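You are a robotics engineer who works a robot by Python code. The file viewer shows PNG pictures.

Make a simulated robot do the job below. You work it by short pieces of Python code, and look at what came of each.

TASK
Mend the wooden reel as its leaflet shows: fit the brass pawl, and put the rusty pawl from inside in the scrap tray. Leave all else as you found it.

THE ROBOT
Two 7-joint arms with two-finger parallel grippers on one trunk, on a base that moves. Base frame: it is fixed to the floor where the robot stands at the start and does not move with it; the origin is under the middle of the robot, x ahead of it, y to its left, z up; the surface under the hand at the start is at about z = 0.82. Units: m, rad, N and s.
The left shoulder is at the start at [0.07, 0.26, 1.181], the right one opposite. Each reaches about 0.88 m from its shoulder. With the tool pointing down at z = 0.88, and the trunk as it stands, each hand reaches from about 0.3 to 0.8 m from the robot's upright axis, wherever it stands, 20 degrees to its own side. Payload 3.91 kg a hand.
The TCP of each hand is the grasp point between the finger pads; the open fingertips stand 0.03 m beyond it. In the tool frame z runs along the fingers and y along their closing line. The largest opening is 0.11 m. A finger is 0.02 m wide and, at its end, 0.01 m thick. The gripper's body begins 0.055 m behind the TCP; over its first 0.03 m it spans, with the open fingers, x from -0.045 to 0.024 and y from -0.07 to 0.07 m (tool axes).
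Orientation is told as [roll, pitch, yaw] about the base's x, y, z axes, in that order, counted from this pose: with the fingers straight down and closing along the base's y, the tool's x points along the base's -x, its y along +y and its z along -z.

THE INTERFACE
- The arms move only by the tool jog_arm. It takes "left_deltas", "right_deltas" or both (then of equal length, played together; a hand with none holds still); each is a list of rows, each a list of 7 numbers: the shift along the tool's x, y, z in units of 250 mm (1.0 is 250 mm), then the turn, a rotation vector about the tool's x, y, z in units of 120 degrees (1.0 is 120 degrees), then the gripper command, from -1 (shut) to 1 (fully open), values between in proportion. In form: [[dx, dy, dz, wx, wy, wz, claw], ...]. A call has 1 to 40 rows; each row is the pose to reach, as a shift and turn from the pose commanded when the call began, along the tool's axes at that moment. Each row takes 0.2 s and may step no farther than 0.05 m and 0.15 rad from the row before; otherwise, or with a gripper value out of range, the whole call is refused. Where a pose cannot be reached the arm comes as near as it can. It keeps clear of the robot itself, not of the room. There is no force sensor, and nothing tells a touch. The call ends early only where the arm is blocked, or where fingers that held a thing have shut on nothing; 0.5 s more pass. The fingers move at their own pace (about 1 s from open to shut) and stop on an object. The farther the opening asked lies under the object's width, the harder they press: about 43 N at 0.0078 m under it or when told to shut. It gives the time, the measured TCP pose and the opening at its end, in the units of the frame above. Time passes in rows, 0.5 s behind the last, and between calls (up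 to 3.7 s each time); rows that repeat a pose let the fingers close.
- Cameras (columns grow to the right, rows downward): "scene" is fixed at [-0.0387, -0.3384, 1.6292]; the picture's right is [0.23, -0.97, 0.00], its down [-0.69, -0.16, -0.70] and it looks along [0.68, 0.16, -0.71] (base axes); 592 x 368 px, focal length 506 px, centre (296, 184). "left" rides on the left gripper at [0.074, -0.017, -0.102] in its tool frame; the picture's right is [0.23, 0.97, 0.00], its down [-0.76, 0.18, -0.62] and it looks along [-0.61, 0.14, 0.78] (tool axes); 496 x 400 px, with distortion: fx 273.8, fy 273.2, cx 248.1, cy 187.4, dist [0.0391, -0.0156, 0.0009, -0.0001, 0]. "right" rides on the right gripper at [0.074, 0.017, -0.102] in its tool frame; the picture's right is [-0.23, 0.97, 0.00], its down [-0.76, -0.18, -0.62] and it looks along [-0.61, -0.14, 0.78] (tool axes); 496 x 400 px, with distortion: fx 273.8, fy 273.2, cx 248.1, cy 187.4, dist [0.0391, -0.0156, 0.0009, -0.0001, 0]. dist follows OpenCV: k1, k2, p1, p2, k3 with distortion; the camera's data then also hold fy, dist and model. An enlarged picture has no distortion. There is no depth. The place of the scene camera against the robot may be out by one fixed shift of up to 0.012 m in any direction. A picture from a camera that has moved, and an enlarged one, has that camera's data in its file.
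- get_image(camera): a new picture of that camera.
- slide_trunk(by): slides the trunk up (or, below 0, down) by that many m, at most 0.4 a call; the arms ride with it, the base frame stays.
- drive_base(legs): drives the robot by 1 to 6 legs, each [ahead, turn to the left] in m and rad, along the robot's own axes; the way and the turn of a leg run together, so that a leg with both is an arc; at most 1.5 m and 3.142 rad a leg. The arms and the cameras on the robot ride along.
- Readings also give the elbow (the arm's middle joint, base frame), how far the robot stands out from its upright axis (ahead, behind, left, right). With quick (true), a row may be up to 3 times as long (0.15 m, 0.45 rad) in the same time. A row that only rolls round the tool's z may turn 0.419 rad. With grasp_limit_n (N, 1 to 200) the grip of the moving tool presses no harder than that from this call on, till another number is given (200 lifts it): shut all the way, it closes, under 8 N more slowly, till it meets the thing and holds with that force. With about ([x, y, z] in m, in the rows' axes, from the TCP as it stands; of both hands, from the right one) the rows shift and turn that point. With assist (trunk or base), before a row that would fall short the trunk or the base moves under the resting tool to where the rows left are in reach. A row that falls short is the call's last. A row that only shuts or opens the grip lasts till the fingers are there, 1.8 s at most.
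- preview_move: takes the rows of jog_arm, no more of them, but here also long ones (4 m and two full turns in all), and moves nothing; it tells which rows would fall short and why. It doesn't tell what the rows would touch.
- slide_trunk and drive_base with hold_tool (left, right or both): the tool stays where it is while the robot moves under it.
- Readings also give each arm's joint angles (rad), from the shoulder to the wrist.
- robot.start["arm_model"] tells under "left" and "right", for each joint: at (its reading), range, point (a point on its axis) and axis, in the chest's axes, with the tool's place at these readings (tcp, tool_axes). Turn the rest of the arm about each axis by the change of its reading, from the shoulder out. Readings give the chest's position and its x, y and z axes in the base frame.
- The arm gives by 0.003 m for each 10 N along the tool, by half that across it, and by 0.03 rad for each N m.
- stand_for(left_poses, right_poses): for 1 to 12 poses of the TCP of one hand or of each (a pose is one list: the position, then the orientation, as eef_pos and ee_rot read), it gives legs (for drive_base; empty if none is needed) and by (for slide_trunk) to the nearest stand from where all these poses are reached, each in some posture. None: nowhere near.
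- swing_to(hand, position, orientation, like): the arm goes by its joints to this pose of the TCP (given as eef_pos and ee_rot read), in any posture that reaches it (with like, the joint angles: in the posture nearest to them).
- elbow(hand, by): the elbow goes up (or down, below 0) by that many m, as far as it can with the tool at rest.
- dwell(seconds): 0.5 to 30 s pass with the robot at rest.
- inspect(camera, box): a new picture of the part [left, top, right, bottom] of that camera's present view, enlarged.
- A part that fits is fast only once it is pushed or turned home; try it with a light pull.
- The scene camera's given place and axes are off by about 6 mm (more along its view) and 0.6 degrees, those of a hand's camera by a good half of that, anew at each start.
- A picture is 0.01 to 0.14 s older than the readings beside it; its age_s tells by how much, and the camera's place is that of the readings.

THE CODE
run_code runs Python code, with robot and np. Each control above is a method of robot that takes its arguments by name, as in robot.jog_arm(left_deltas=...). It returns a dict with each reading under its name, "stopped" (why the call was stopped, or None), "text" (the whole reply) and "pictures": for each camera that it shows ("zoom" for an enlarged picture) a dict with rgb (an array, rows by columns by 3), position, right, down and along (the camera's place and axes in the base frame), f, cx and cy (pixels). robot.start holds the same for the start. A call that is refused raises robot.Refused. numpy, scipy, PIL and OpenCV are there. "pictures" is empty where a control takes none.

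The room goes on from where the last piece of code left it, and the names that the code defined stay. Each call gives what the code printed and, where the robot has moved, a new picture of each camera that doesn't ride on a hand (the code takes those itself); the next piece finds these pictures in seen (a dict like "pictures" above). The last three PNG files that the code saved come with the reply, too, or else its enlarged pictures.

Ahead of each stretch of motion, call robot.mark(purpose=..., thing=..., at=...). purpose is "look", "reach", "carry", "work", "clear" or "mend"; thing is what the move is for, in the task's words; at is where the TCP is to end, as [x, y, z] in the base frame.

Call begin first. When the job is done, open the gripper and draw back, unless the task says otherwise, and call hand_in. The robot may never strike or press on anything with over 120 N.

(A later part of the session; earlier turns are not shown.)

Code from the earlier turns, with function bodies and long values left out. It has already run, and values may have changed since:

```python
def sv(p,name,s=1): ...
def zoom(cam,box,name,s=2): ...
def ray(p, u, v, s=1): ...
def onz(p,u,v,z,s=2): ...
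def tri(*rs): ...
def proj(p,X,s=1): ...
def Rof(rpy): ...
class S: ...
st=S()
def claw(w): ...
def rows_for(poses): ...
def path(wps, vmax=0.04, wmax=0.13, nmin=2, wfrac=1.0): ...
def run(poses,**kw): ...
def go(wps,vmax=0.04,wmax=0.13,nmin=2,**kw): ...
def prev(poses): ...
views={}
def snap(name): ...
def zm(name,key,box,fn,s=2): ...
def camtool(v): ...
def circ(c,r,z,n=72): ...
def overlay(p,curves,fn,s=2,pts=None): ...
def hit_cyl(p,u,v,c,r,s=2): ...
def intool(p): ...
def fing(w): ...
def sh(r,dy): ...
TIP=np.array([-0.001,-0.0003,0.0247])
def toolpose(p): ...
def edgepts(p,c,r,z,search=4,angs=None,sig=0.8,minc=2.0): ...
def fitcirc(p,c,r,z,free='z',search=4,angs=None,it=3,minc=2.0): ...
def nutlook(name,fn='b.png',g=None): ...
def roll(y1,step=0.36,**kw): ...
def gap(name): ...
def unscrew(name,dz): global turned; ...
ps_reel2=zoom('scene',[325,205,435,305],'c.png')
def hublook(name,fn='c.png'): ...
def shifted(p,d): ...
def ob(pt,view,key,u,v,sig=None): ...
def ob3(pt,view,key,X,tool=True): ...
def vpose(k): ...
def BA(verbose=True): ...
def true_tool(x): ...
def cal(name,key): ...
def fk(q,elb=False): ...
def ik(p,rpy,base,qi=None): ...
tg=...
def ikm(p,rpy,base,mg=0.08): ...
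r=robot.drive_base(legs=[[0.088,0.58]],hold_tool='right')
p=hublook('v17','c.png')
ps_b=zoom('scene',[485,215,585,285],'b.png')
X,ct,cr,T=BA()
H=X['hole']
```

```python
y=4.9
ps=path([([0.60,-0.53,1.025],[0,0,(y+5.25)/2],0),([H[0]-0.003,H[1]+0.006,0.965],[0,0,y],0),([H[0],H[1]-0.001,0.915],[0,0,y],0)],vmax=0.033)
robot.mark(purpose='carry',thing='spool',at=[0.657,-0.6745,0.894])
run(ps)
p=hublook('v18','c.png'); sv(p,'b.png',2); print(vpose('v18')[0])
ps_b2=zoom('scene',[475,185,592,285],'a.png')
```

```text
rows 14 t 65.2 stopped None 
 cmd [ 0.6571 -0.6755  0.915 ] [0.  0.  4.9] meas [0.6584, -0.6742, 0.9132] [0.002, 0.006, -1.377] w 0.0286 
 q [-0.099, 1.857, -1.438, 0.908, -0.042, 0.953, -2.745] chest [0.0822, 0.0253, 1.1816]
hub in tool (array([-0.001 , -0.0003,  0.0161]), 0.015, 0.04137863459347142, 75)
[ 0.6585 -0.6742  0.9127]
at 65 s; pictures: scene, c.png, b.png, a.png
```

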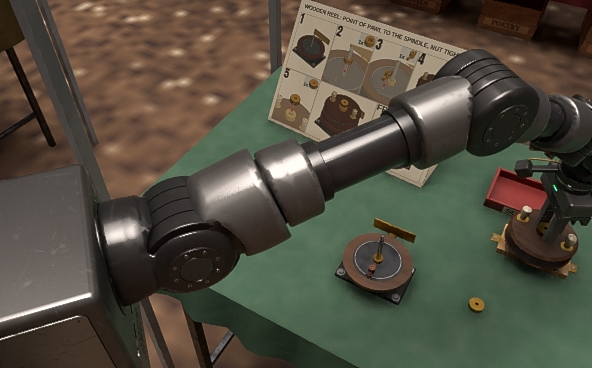

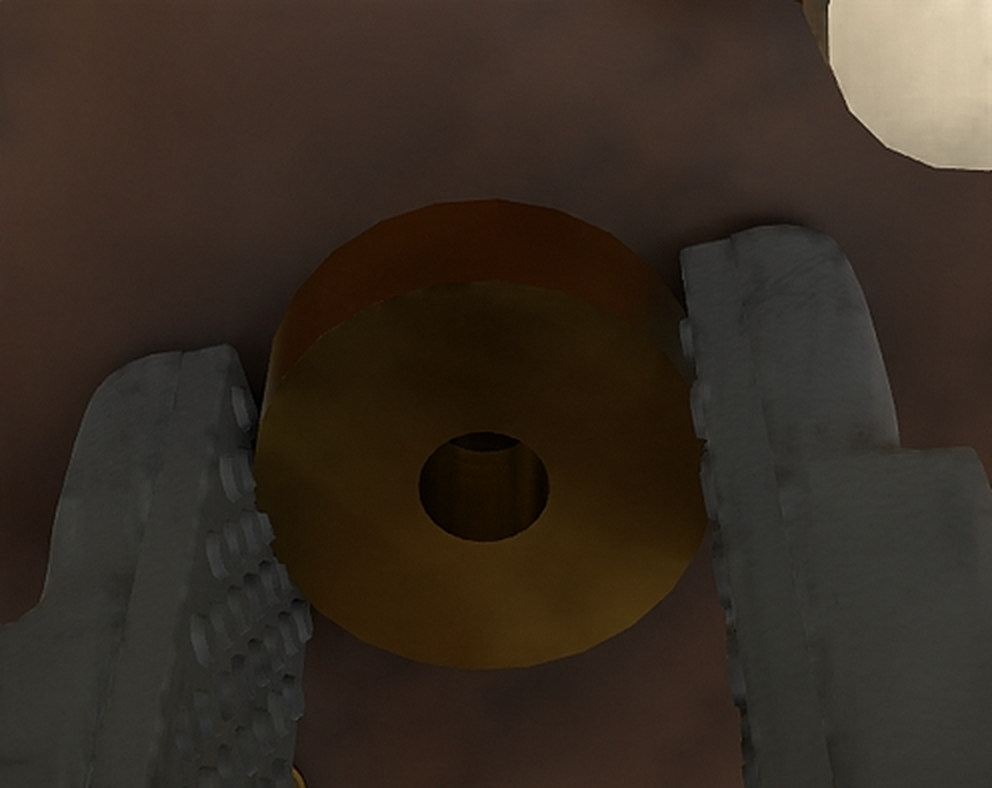

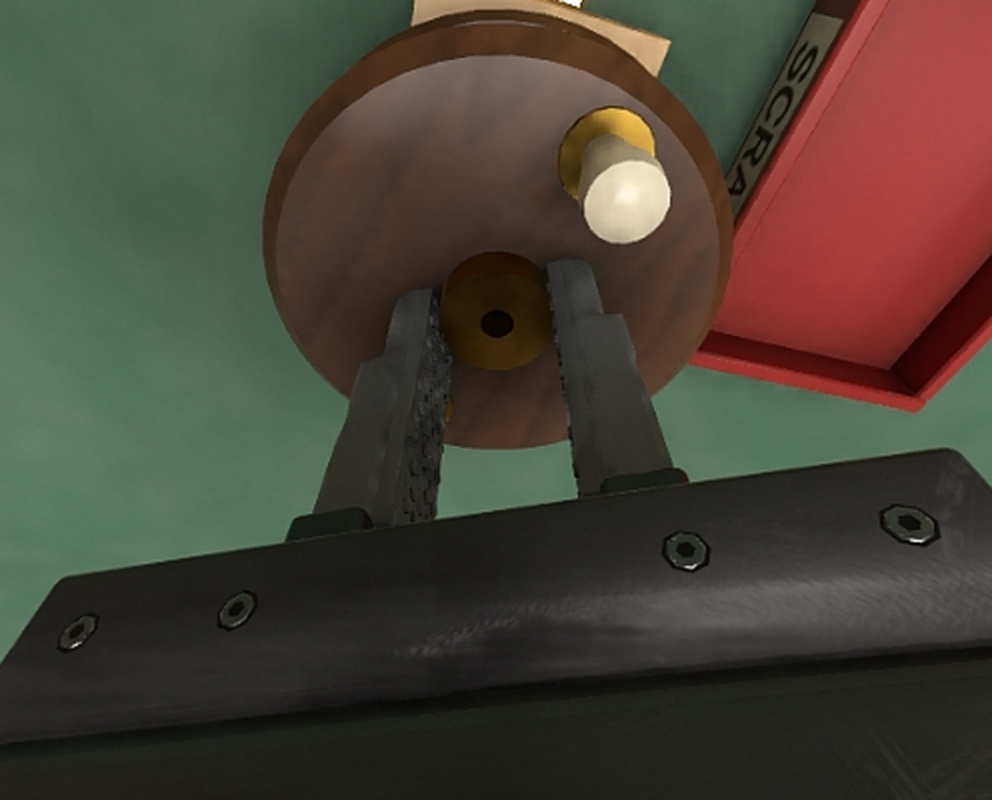

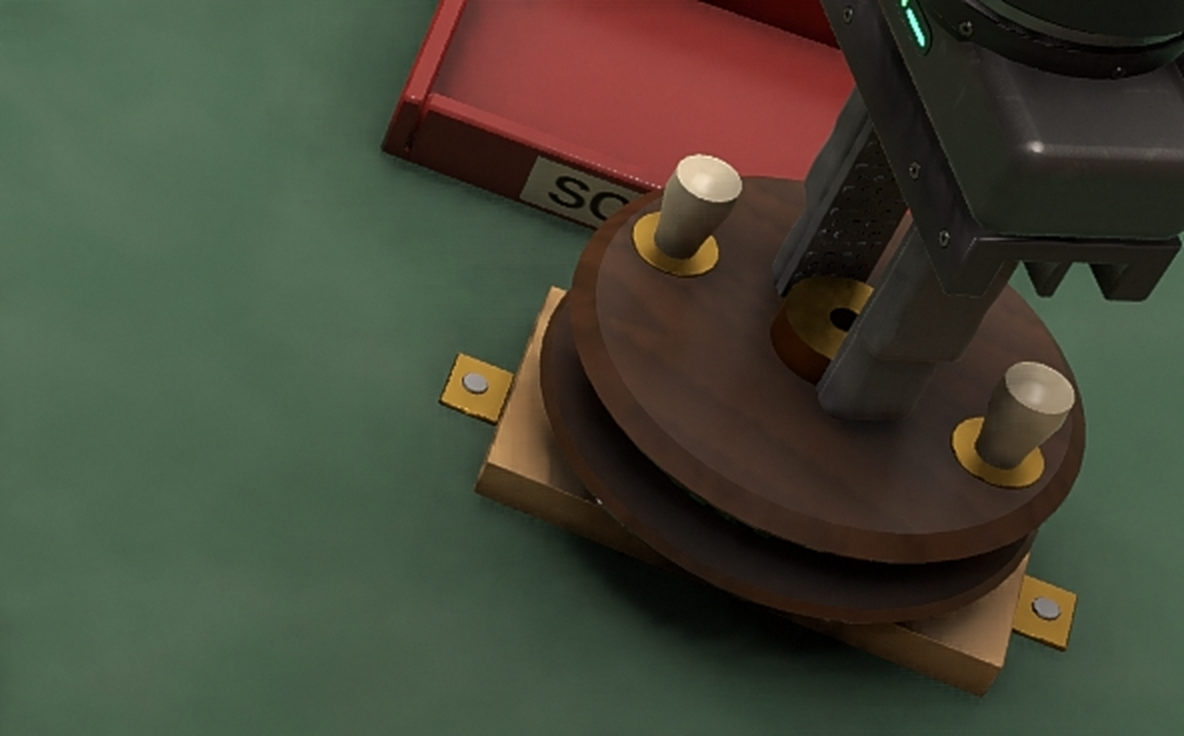

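```python
zb=0.8369
hs=fitcirc(ps_b,onz(ps_b,596,354,zb),0.014,zb,free='r',search=5); print(hs)
C={k:onz(ps_b,*uv,zb)-hs[0] for k,uv in dict(fl=(289,94),nl=(196,344),nr=(931,637),fr=(996,364)).items()}; print(C)
V18=cal('v18','full'); fl=onz(V18,671,41,zb); print('hole by hand cam',fl-C['fl'],'near edge pt',onz(V18,413,12,zb),'BA',X['btnl']-C['nl'])
t,R=vpose('v18'); print('ratchet',t+R@true_tool([-0.001,-0.0003,0.065]),'hub',t+R@true_tool(views['v18']['hub']))
print('scene: hub top - hole',onz(ps_b2,846,320,0.8968)-hs[0])
ps_in=zoom('scene',[335,225,425,295],'a.png')
ps_in2=zoom('scene',[352,250,398,284],'b.png')
ps_tr=zoom('scene',[465,150,592,230],'c.png')
```

```text
(array([ 0.6536, -0.6551,  0.8369]), np.float64(0.01399743247632666), 0.05720057629520284, 90)
{'fl': array([0.0521, 0.0521, 0.    ]), 'nl': array([-0.0147,  0.0722,  0.    ]), 'nr': array([-0.052, -0.052,  0.   ]), 'fr': array([ 0.0145, -0.0719,  0.    ])}
hole by hand cam [ 0.6565 -0.673   0.8369] near edge pt [ 0.638  -0.6114  0.8369] BA [ 0.6573 -0.6745  0.8369]
ratchet [ 0.6585 -0.6734  0.8476] hub [ 0.6585 -0.6737  0.8965]
scene: hub top - hole [0.0015 0.0001 0.0599]
at 65 s; pictures: a.png, b.png, c.png
```

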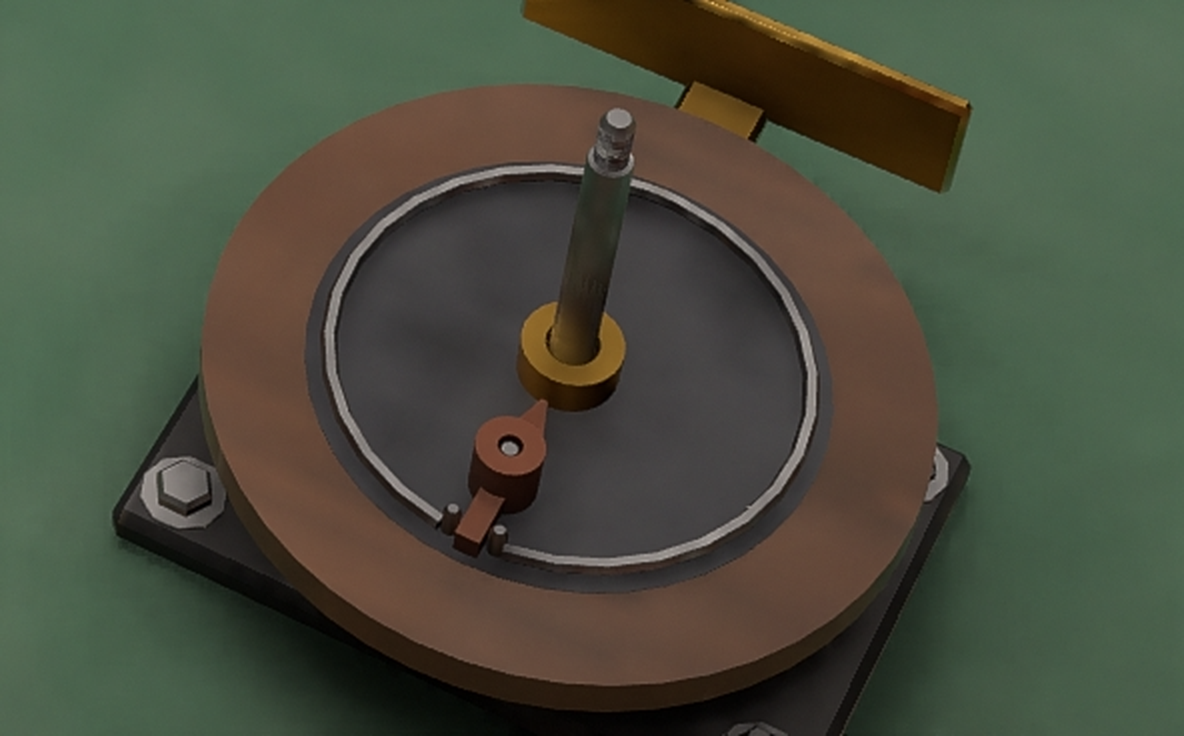

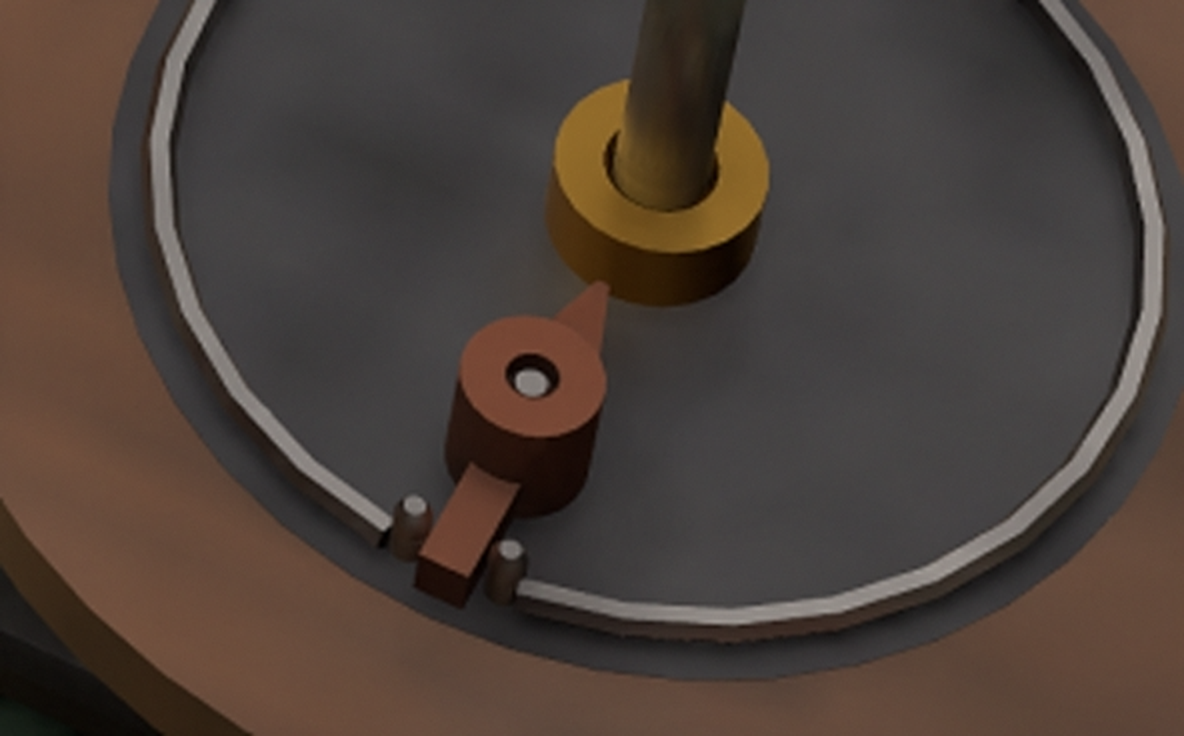

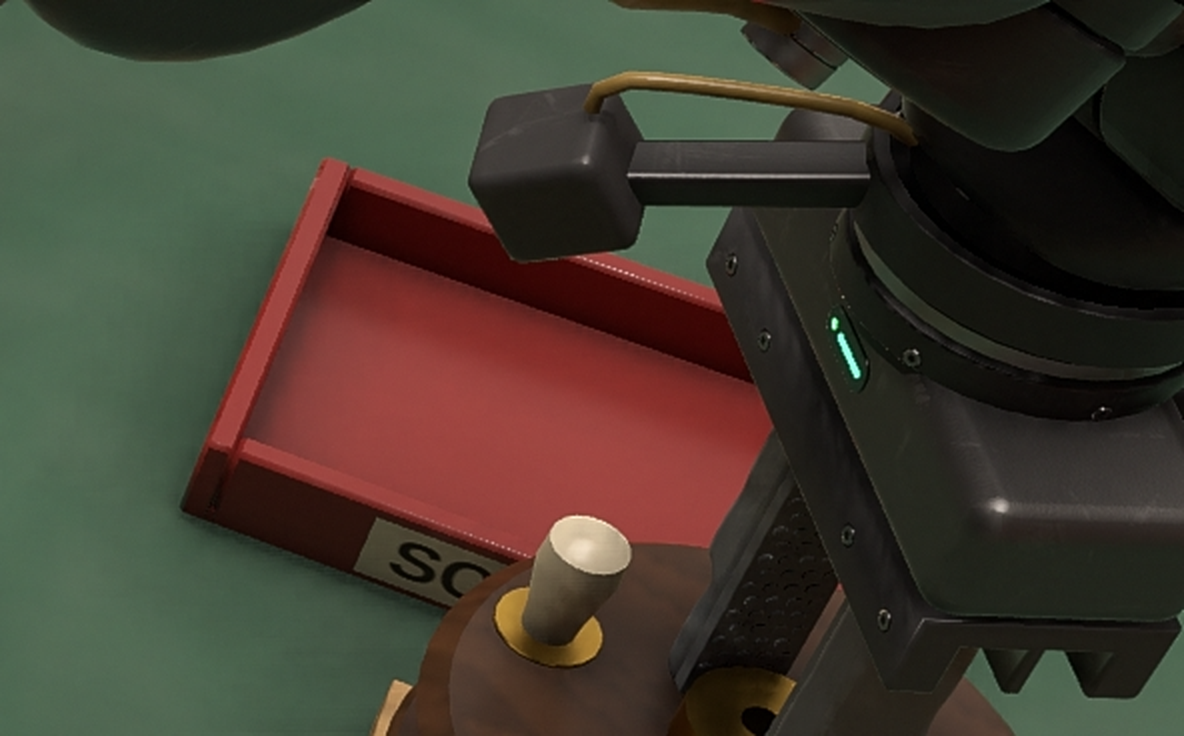

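```python
REST=st.pos+[-0.0017,0,-0.021]
robot.mark(purpose='carry',thing='spool',at=REST.tolist())
go([(st.pos+[-0.0017,0,-0.005],st.rpy,0),(REST,st.rpy,0)],vmax=0.006)
p=hublook('v19','c.png'); sv(p,'b.png',2); print(vpose('v19')[0])
ps_b3=zoom('scene',[475,185,592,285],'a.png')
```

```text
rows 5 t 66.5 stopped None 
 cmd [ 0.6554 -0.6755  0.894 ] [0.  0.  4.9] meas [0.6564, -0.6736, 0.9002] [0.002, 0.0, -1.378] w 0.0286 
 q [-0.11, 1.829, -1.433, 0.897, -0.038, 0.932, -2.744] chest [0.0814, 0.0259, 1.1818]
hub in tool (array([-0.0009, -0.0002,  0.0159]), 0.015, 0.03916097704166101, 77)
[ 0.6565 -0.6741  0.8994]
at 66 s; pictures: scene, c.png, b.png, a.png
```

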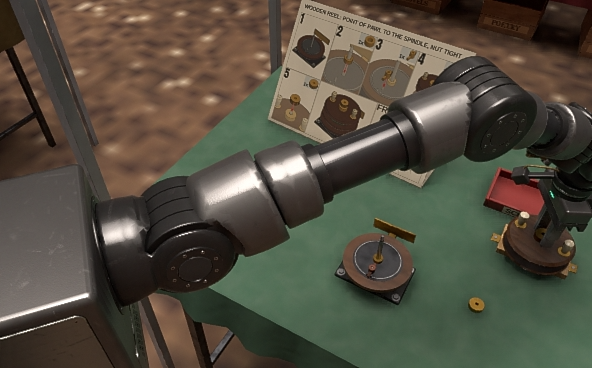

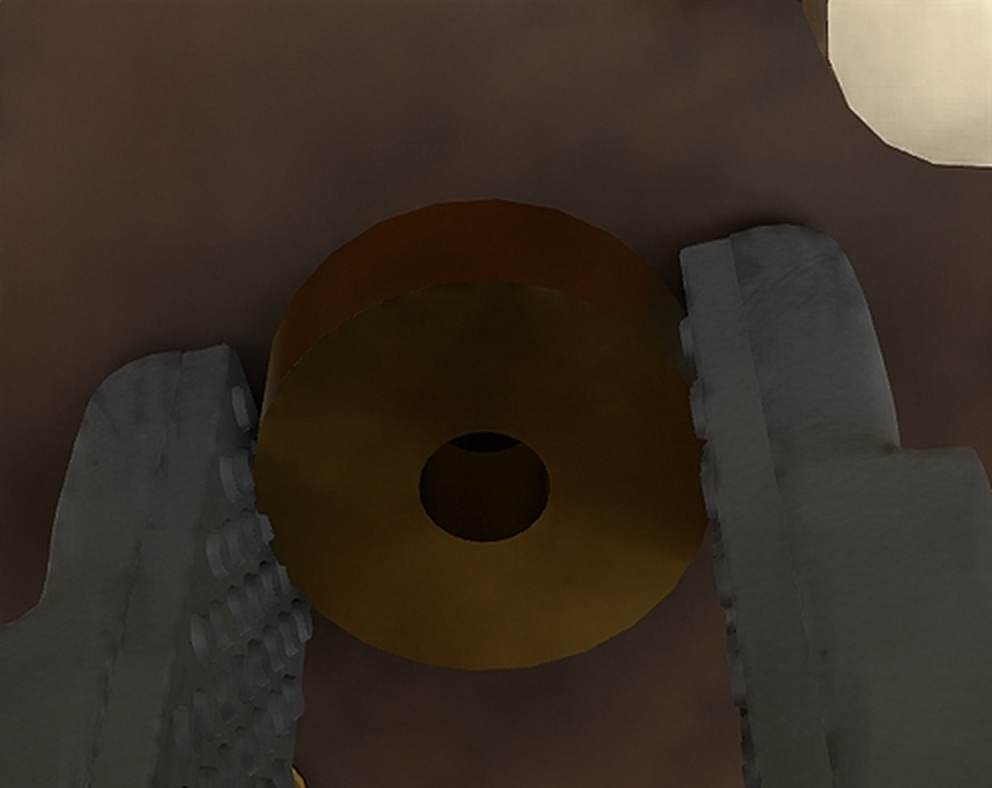

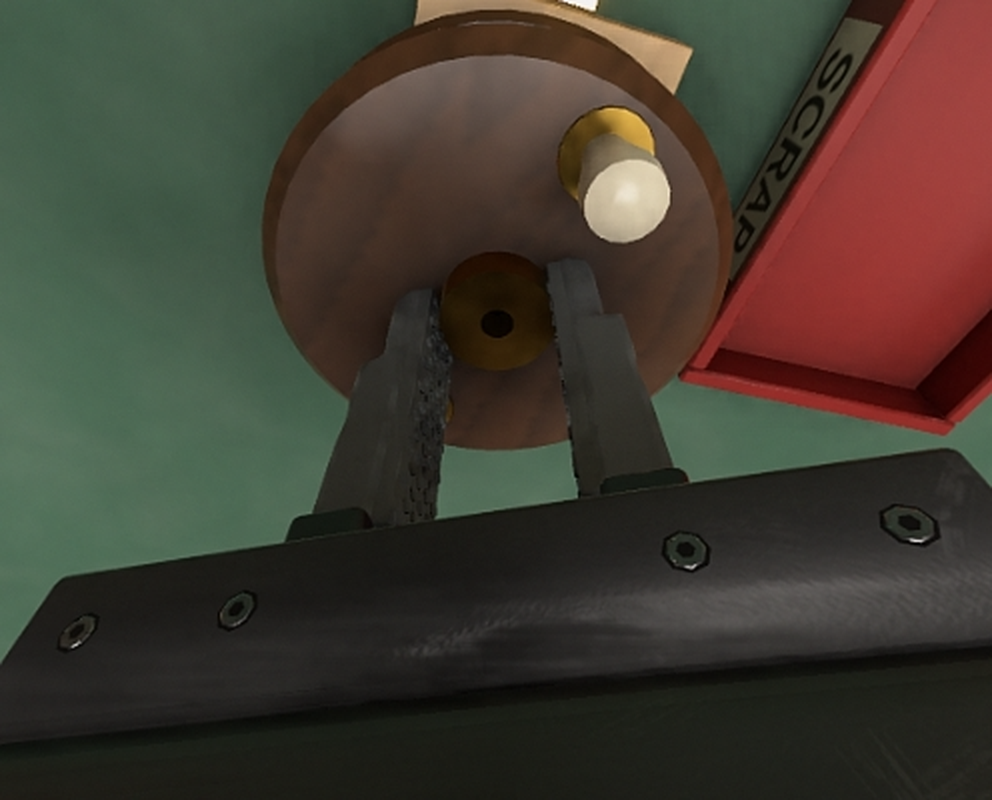

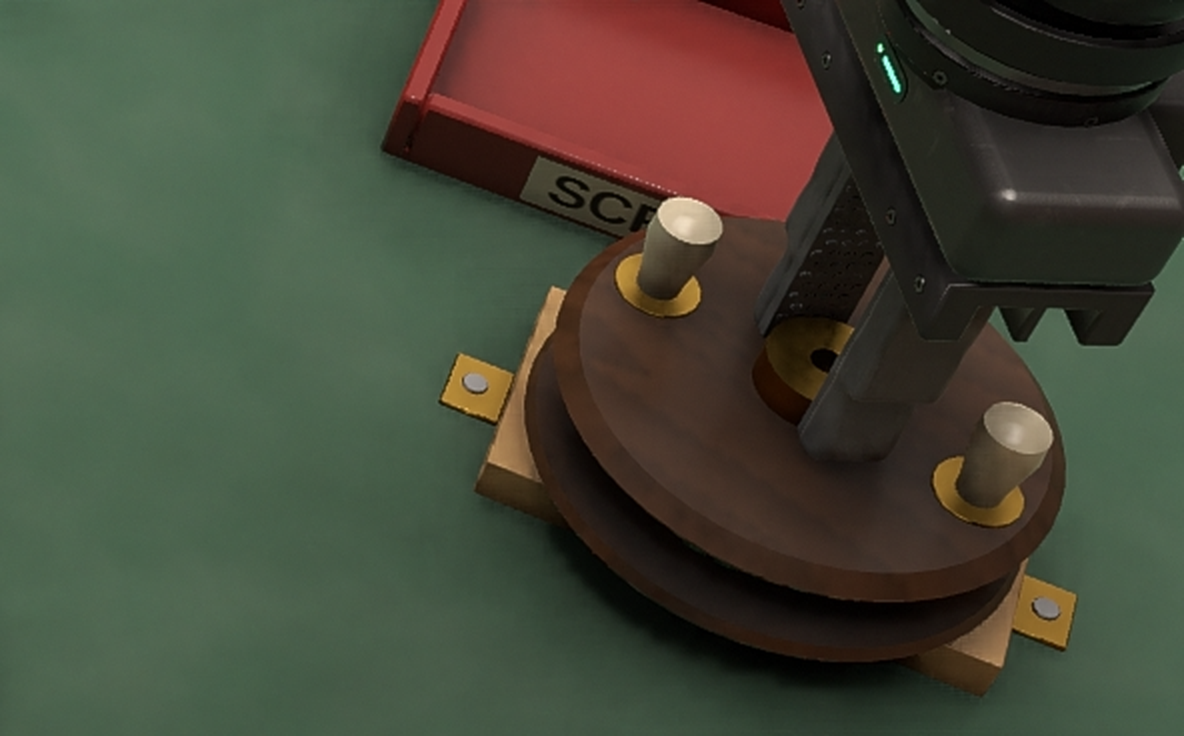

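```python
AX=X['nut'][:2]
h=onz(ps_reel2,605,262,0.9255); dS=np.r_[AX,0.9255]-h
SI=shifted(ps_in,dS); SI2=shifted(ps_in2,dS)
def onaxis(p,u,v,c,s=2):
    o,d=ray(p,u,v,s); t=(np.array(c[:2])-o[:2])@d[:2]/(d[:2]@d[:2]); return o+t*d
print('tip',onaxis(SI,618,119,AX),'shoulder',onaxis(SI,611,160,AX),'spacer top',onaxis(SI2,661,163,AX),'floor',onaxis(SI,569,371,AX))
print('floor disc',fitcirc(SI,AX,0.045,0.866,free='r',search=4))
print('spacer',fitcirc(SI2,AX,0.009,0.873,free='r',search=5))
print('pawl top',fitcirc(SI2,onz(SI2,532,375,0.877),0.006,0.877,free='r',search=5), fitcirc(SI2,onz(SI2,532,375,0.877),0.0022,0.877,free='r',search=2))
for n,(u,v,z) in dict(tailL=(415,586,.866),tailR=(463,607,.866),tailLt=(418,555,.8705),tailRt=(468,575,.8705),point=(604,284,.8705),spL=(414,505,.873),spR=(511,549,.873),bossbot=(518,517,.866)).items(): print(n,onz(SI2,u,v,z))
```

```text
tip [ 0.537  -0.3757  0.9375] shoulder [ 0.537  -0.3758  0.9266] spacer top [ 0.5371 -0.3754  0.8755] floor [ 0.537  -0.3757  0.8671]
floor disc (array([ 0.5368, -0.3761,  0.866 ]), np.float64(0.044958355290564994), 0.1816145284473797, 67)
spacer (array([ 0.5388, -0.3756,  0.873 ]), np.float64(0.009030372510129291), 0.026246520742265883, 77)
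pawl top (array([ 0.5118, -0.3676,  0.877 ]), np.float64(0.006029159935708313), 0.02389370662005206, 89) (array([ 0.5118, -0.3676,  0.877 ]), np.float64(0.002235804331815655), 0.016674371585886784, 72)
tailL [ 0.4966 -0.3609  0.866 ]
tailR [ 0.4955 -0.3651  0.866 ]
tailLt [ 0.4966 -0.3607  0.8705]
tailRt [ 0.4956 -0.365   0.8705]
point [ 0.5272 -0.3723  0.8705]
spL [ 0.4997 -0.3597  0.873 ]
spR [ 0.4972 -0.3681  0.873 ]
bossbot [ 0.5054 -0.3684  0.866 ]
at 66 s; pictures: none, as the robot has not moved
```

```python
REST=np.array([0.6554,-0.6755,0.9008])
robot.mark(purpose='clear',thing='spool',at=REST.tolist())
run([(REST,st.rpy,0.0),(REST,st.rpy,0.04)])
p=hublook('v20','c.png'); sv(p,'b.png',2); print(vpose('v20')[0])
ps_b4=zoom('scene',[475,185,592,285],'a.png')
PIN=np.array([0.5111,-0.3676])
for y in (5.25,5.4,5.55,5.7):
    ps=path([(st.pos+[0,0,0.03],st.rpy,0.04),([0.645,-0.655,0.965],[0,0,4.92],0.035),([0.54,-0.48,0.99],[0,0,(y+4.9)/2],0.03),([*PIN,0.975],[0,0,y],0.026),([*PIN,0.896],[0,0,y],0.026)],vmax=0.04); print(y); prev(ps)
```

```text
rows 2 t 67.2 stopped None 
 cmd [ 0.6554 -0.6755  0.9008] [0.  0.  4.9] meas [0.656, -0.6719, 0.9009] [0.0, 0.0, -1.378] w 0.0395 
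 q [-0.106, 1.841, -1.436, 0.916, -0.037, 0.923, -2.742] chest [0.0827, 0.0232, 1.1809]
hub in tool (array([-0.0017, -0.0001,  0.0166]), 0.015, 0.039405473906291115, 86)
[ 0.6562 -0.672   0.9005]
5.25
every row is in reach
5.4
every row is in reach
5.55
right hand would fall short: row 11, 12, 13, 14, 15 (row 11: joint 1, 7 at its end (1 is at the shoulder); short by 0.041 m and 0.122 rad; the last pose is in reach with the trunk moved by -0.05 m; with assist the robot looks for a place from which the rows are in reach)
5.7
right hand would fall short: row 11, 12, 13, 14, 15, 16, 17 (row 11: joint 1, 7 at its end (1 is at the shoulder); short by 0.009 m and 0.035 rad; another posture of the arm reaches the last pose; with assist the robot looks for a place from which the rows are in reach)
at 67 s; pictures: scene, c.png, b.png, a.png
```

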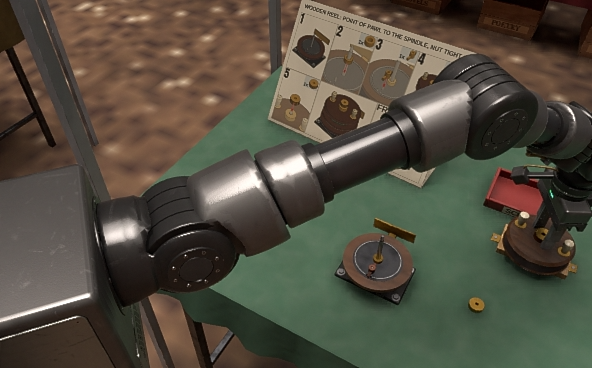

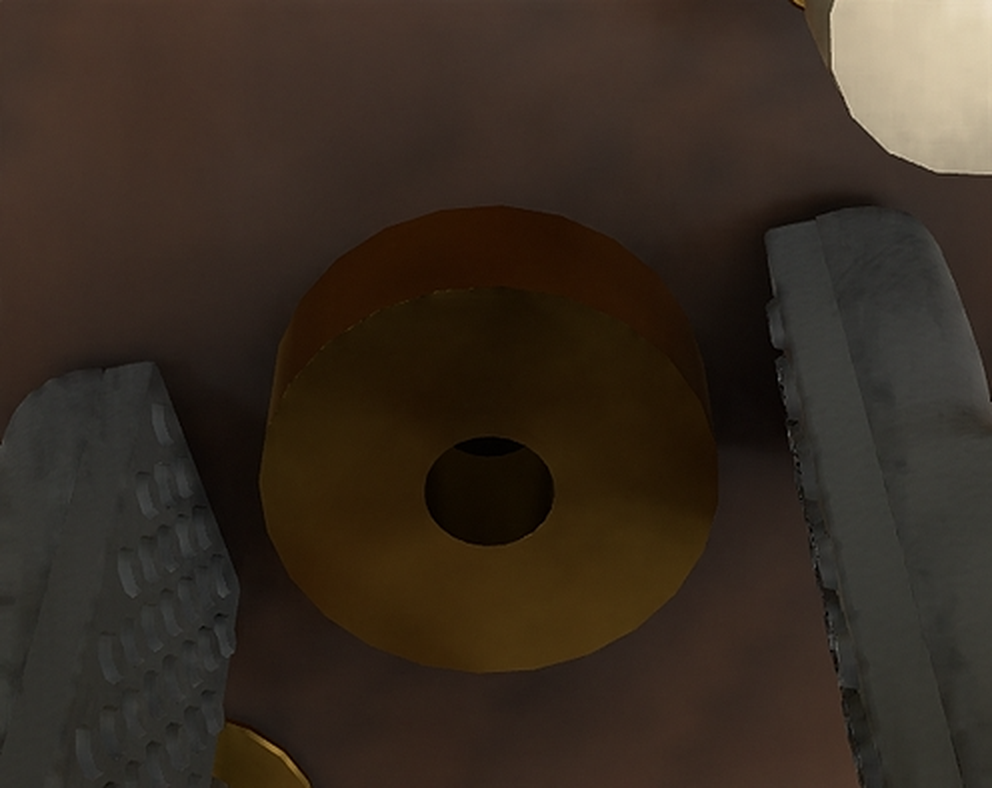

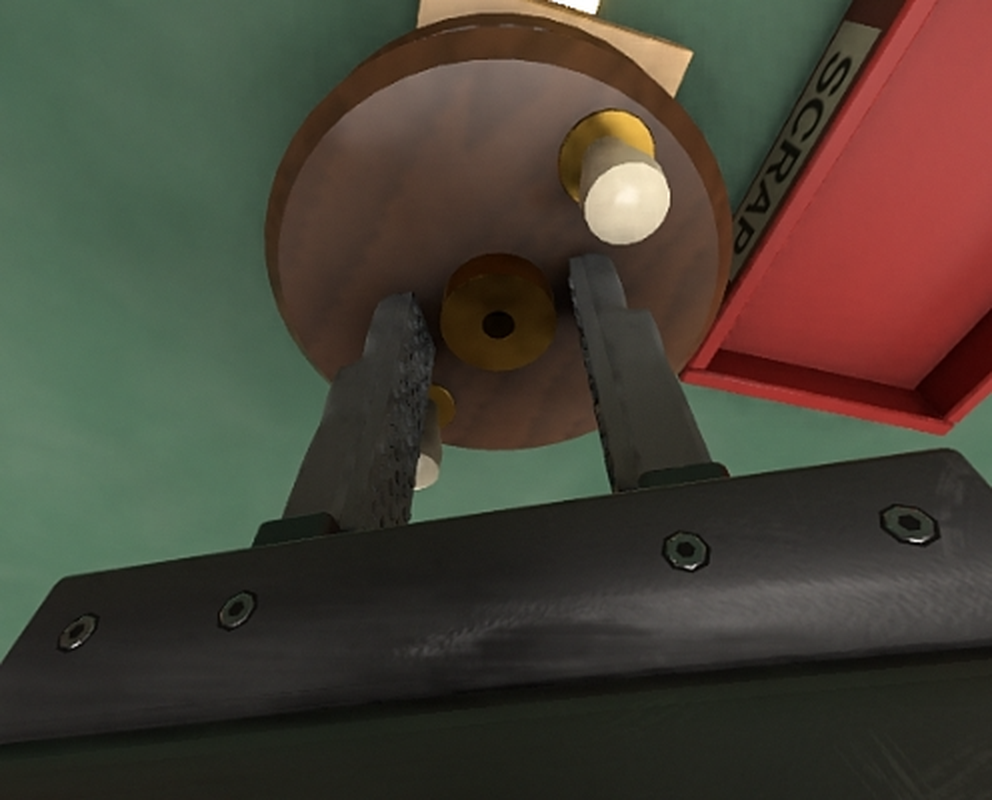

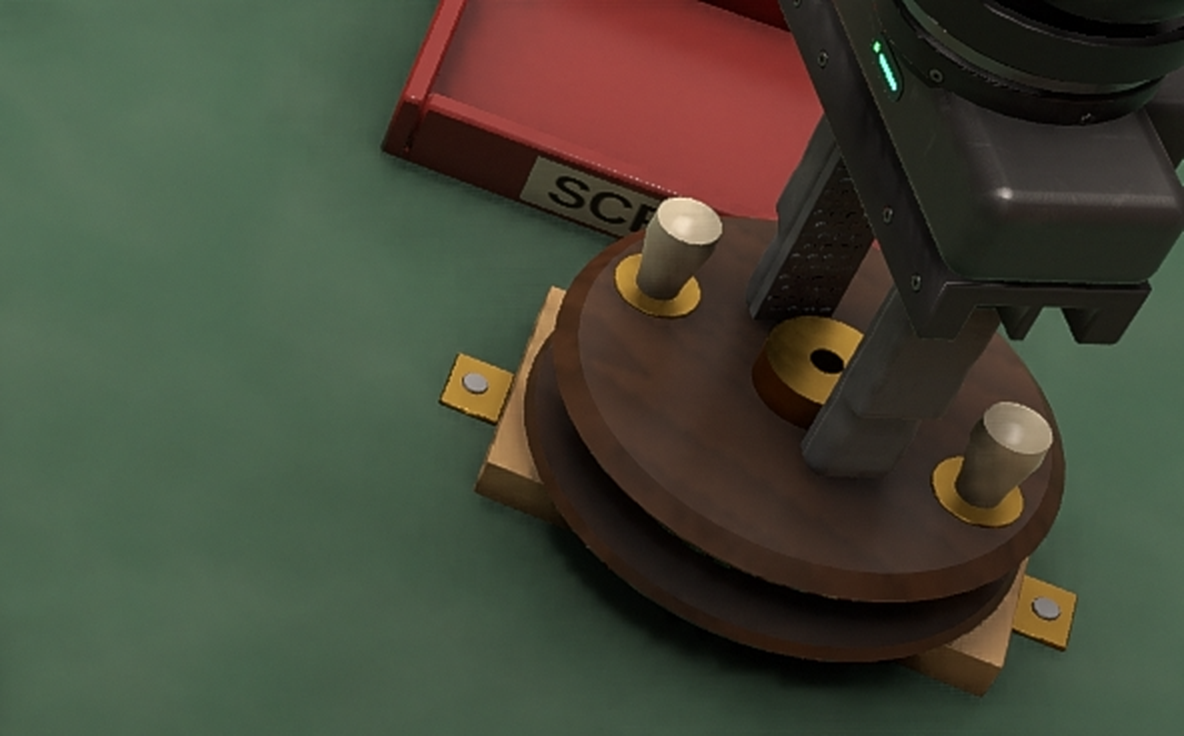

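```python
OFF=np.array([0.001,0.0016,-0.0008])
YP=2.72
P0=np.r_[PIN,0.915]-OFF
ps=path([(st.pos+[0,0,0.035],[0,0,4.85],0.04),([0.64,-0.645,0.975],[0,0,4.55],0.035),([0.53,-0.46,0.995],[0,0,3.3],0.026),([P0[0],P0[1]-0.003,0.972],[0,0,YP+0.03],0.024),(P0,[0,0,YP],0.024)],vmax=0.03,wmax=0.135)
t=robot.preview_move(right_deltas=rows_for(ps+[(P0-[0,0,0.02],[0,0,YP],0.024)]))['text']; print(t,len(ps))
assert t.startswith('every')
robot.mark(purpose='reach',thing='rusty pawl',at=[*PIN,0.895])
run(ps)
p=snap('v21'); sv(p,'a.png',2); z21=zm('v21','pawl',[200,85,300,185],'b.png'); print(vpose('v21')[0])
ps21=zoom('scene',[340,235,410,290],'c.png')
```

```text
every row is in reach 23
rows 23 t 72.3 stopped None 
 cmd [ 0.5101 -0.3692  0.9158] [0.   0.   2.72] meas [0.5089, -0.3667, 0.9168] [-0.003, 0.003, 2.727] w 0.0247 
 q [0.182, 2.251, -1.239, 2.382, -0.431, -0.056, -0.318] chest [0.0825, 0.0231, 1.1814]
[ 0.5091 -0.3668  0.9165]
at 72 s; pictures: scene, a.png, b.png, c.png
```

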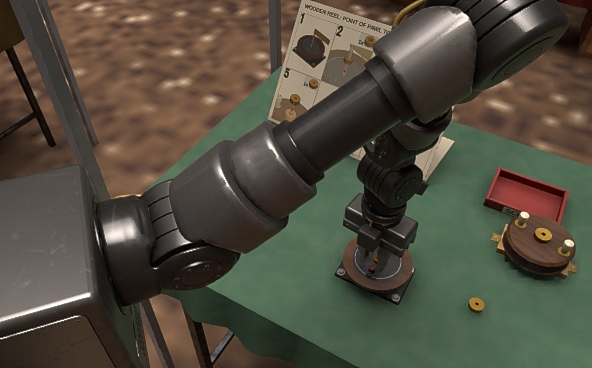

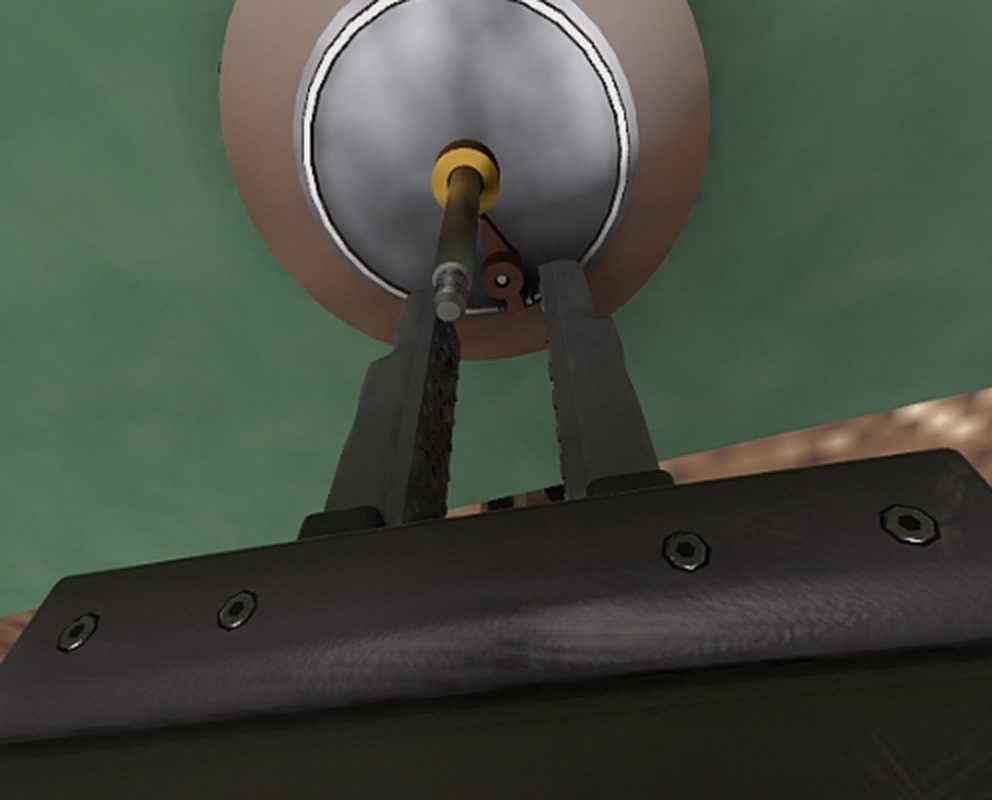

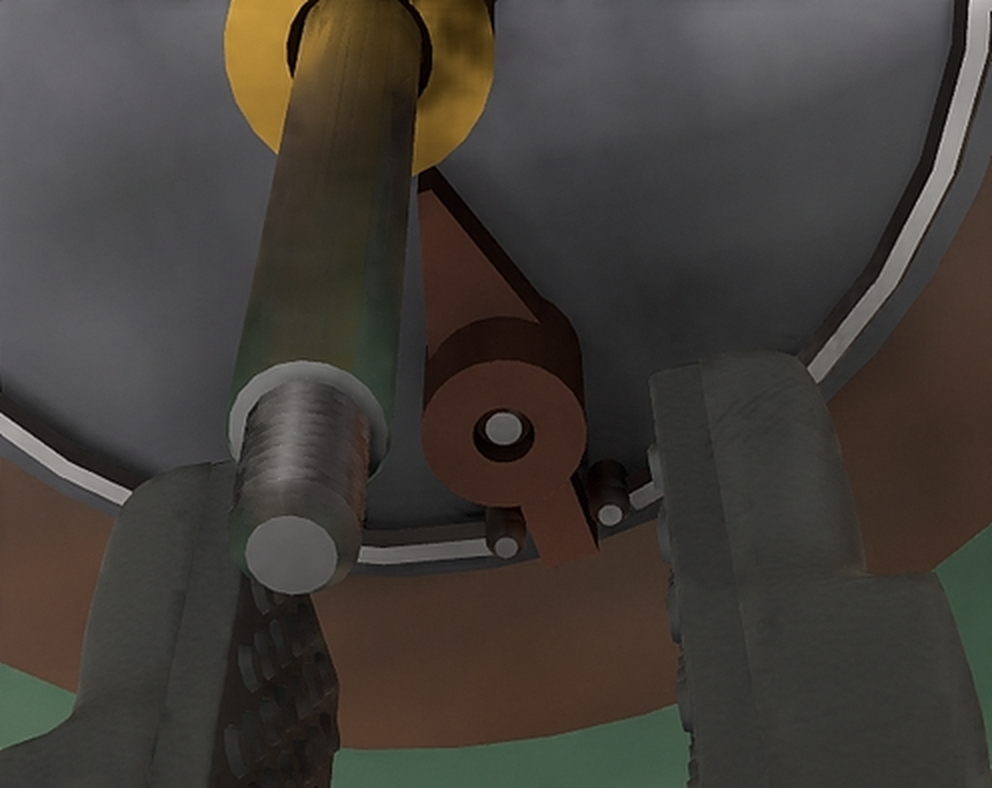

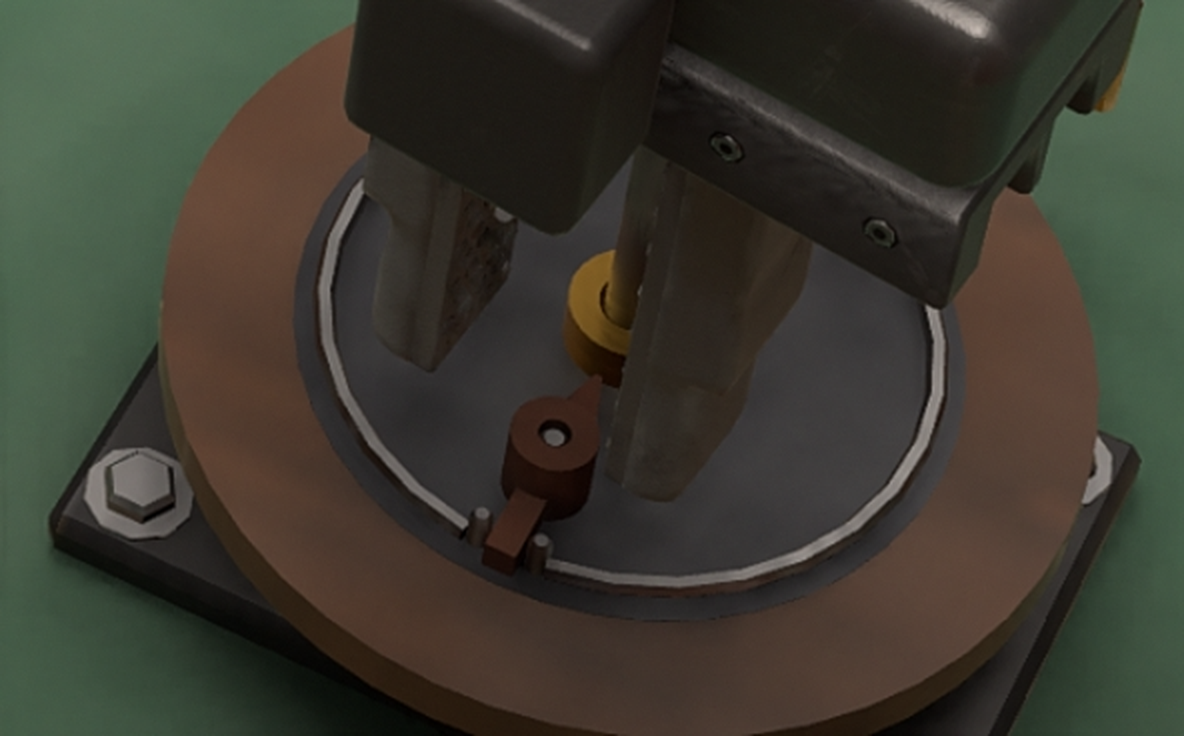

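```python
W=cal('v21','pawl')
pairs=dict(sptip=((291,554),SI,(618,119)),pawl=((503,435),SI2,(532,375)),pin=((503,428),SI2,(531,382)),spL=((506,547),SI2,(414,505)),spR=((610,515),SI2,(511,549)),point=((427,190),SI2,(604,284)),tailR=((599,551),SI2,(468,575)))
G={}
for k,(a,S_,b) in pairs.items():
    G[k],e=tri(ray(W,*a,2),ray(S_,*b,2)); print(k,G[k],np.round(e,5))
print('pawl circle',fitcirc(W,G['pawl'],0.006,G['pawl'][2],search=6))
print('tip circle',fitcirc(W,G['sptip'],0.002,G['sptip'][2],free='r',search=6))
zz=zm('v21','all',[135,0,335,180],'a.png'); WA=cal('v21','all')
print('spacer',fitcirc(WA,AX,0.009,0.8755,search=4), 'disc',fitcirc(WA,AX,0.045,0.8665,search=3))
t,R=vpose('v21'); print('pawl in tool',R.T@(G['pawl']-t),'tip',true_tool(TIP))
d=G['sptip']-G['pin']; print(np.arctan2(d[1],d[0]),np.linalg.norm(d[:2])); d=G['pin']-(G['spL']+G['spR'])/2; print(np.arctan2(d[1],d[0]),np.linalg.norm(d[:2]),np.linalg.norm(G['spL']-G['spR']))
```

```text
sptip [ 0.5363 -0.3762  0.938 ] [0.0006 0.0006]
pawl [ 0.5098 -0.3681  0.8795] [0.0006 0.0006]
pin [ 0.5098 -0.3681  0.8785] [0.0006 0.0006]
spL [ 0.4991 -0.3603  0.8734] [0.0006 0.0006]
spR [ 0.4966 -0.3686  0.8735] [0.0006 0.0006]
point [ 0.5255 -0.373   0.8725] [0.0007 0.0007]
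tailR [ 0.4939 -0.3656  0.8725] [0.0007 0.0007]
pawl circle (array([ 0.5093, -0.3685,  0.8788]), 0.006, 0.01702558770351817, 81)
tip circle (array([ 0.5361, -0.3768,  0.938 ]), np.float64(0.0020004926188185597), 0.00964894120877532, 90)
spacer (array([ 0.5362, -0.3766,  0.875 ]), 0.009, 0.024514642460565436, 74) disc (array([ 0.5368, -0.3753,  0.8661]), 0.045, 0.1427518111048534, 50)
pawl in tool [0.0011 0.0009 0.0369] tip [0.0004 0.     0.0248]
-0.29711678023065563 0.027695708304858634
-0.2918056841034524 0.012502585813529971 0.00864481873891355
at 72 s; pictures: a.png
```

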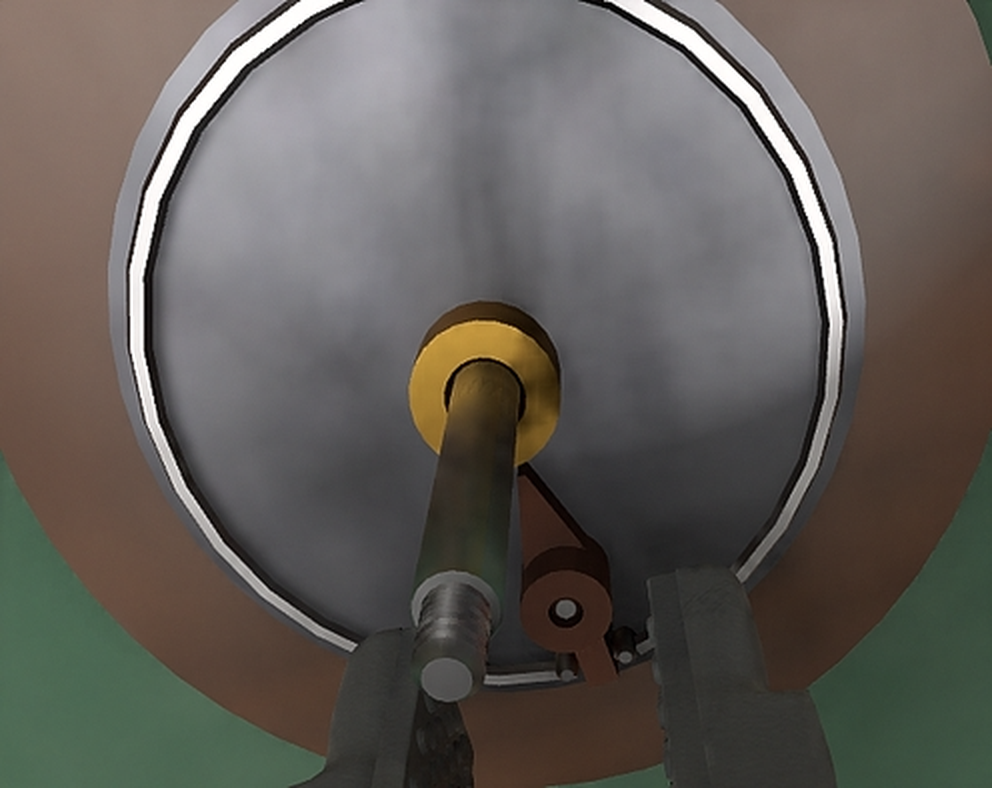

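```python
def caltool(name,key):
    p=views[name]['full'] if key=='full' else views[name]['z'][key]
    q=dict(p); q['position']=ct; q['right'],q['down'],q['along']=cr.T; return q
pw=fitcirc(W,G['pawl'],0.006,G['pawl'][2],search=6)[0]
d=pw-(t+R@np.array([-0.0006,0,0.0178])); print(d)
PG=st.pos+d
robot.mark(purpose='reach',thing='rusty pawl',at=PG.tolist())
go([(st.pos+[d[0],d[1],-0.007],st.rpy,0.021),(PG,st.rpy,0.021)],vmax=0.008)
def pawllook(name,fn='b.png',g=(-0.0006,0,0.0178),search=10):
    p=snap(name); zm(name,'pawl',[200,105,300,205],fn); Tq=caltool(name,'pawl')
    f=fitcirc(Tq,g,0.006,g[2],search=search); print('pawl in tool',f); views[name]['pawl']=f[0]; return p
p=pawllook('v22'); sv(p,'a.png',2); print(vpose('v22')[0])
ps22=zoom('scene',[340,235,410,290],'c.png')
```

```text
[ 0.0007 -0.0019 -0.0198]
rows 4 t 73.6 stopped None 
 cmd [ 0.5108 -0.3711  0.896 ] [0.   0.   2.72] meas [0.5112, -0.367, 0.8954] [-0.003, 0.003, 2.727] w 0.0216 
 q [0.178, 2.19, -1.262, 2.36, -0.424, -0.101, -0.33] chest [0.0827, 0.0231, 1.1813]
pawl in tool (array([-0.0004, -0.0005,  0.0174]), 0.006, 0.014916263651220014, 83)
[ 0.5104 -0.3676  0.8952]
at 74 s; pictures: scene, b.png, a.png, c.png
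```

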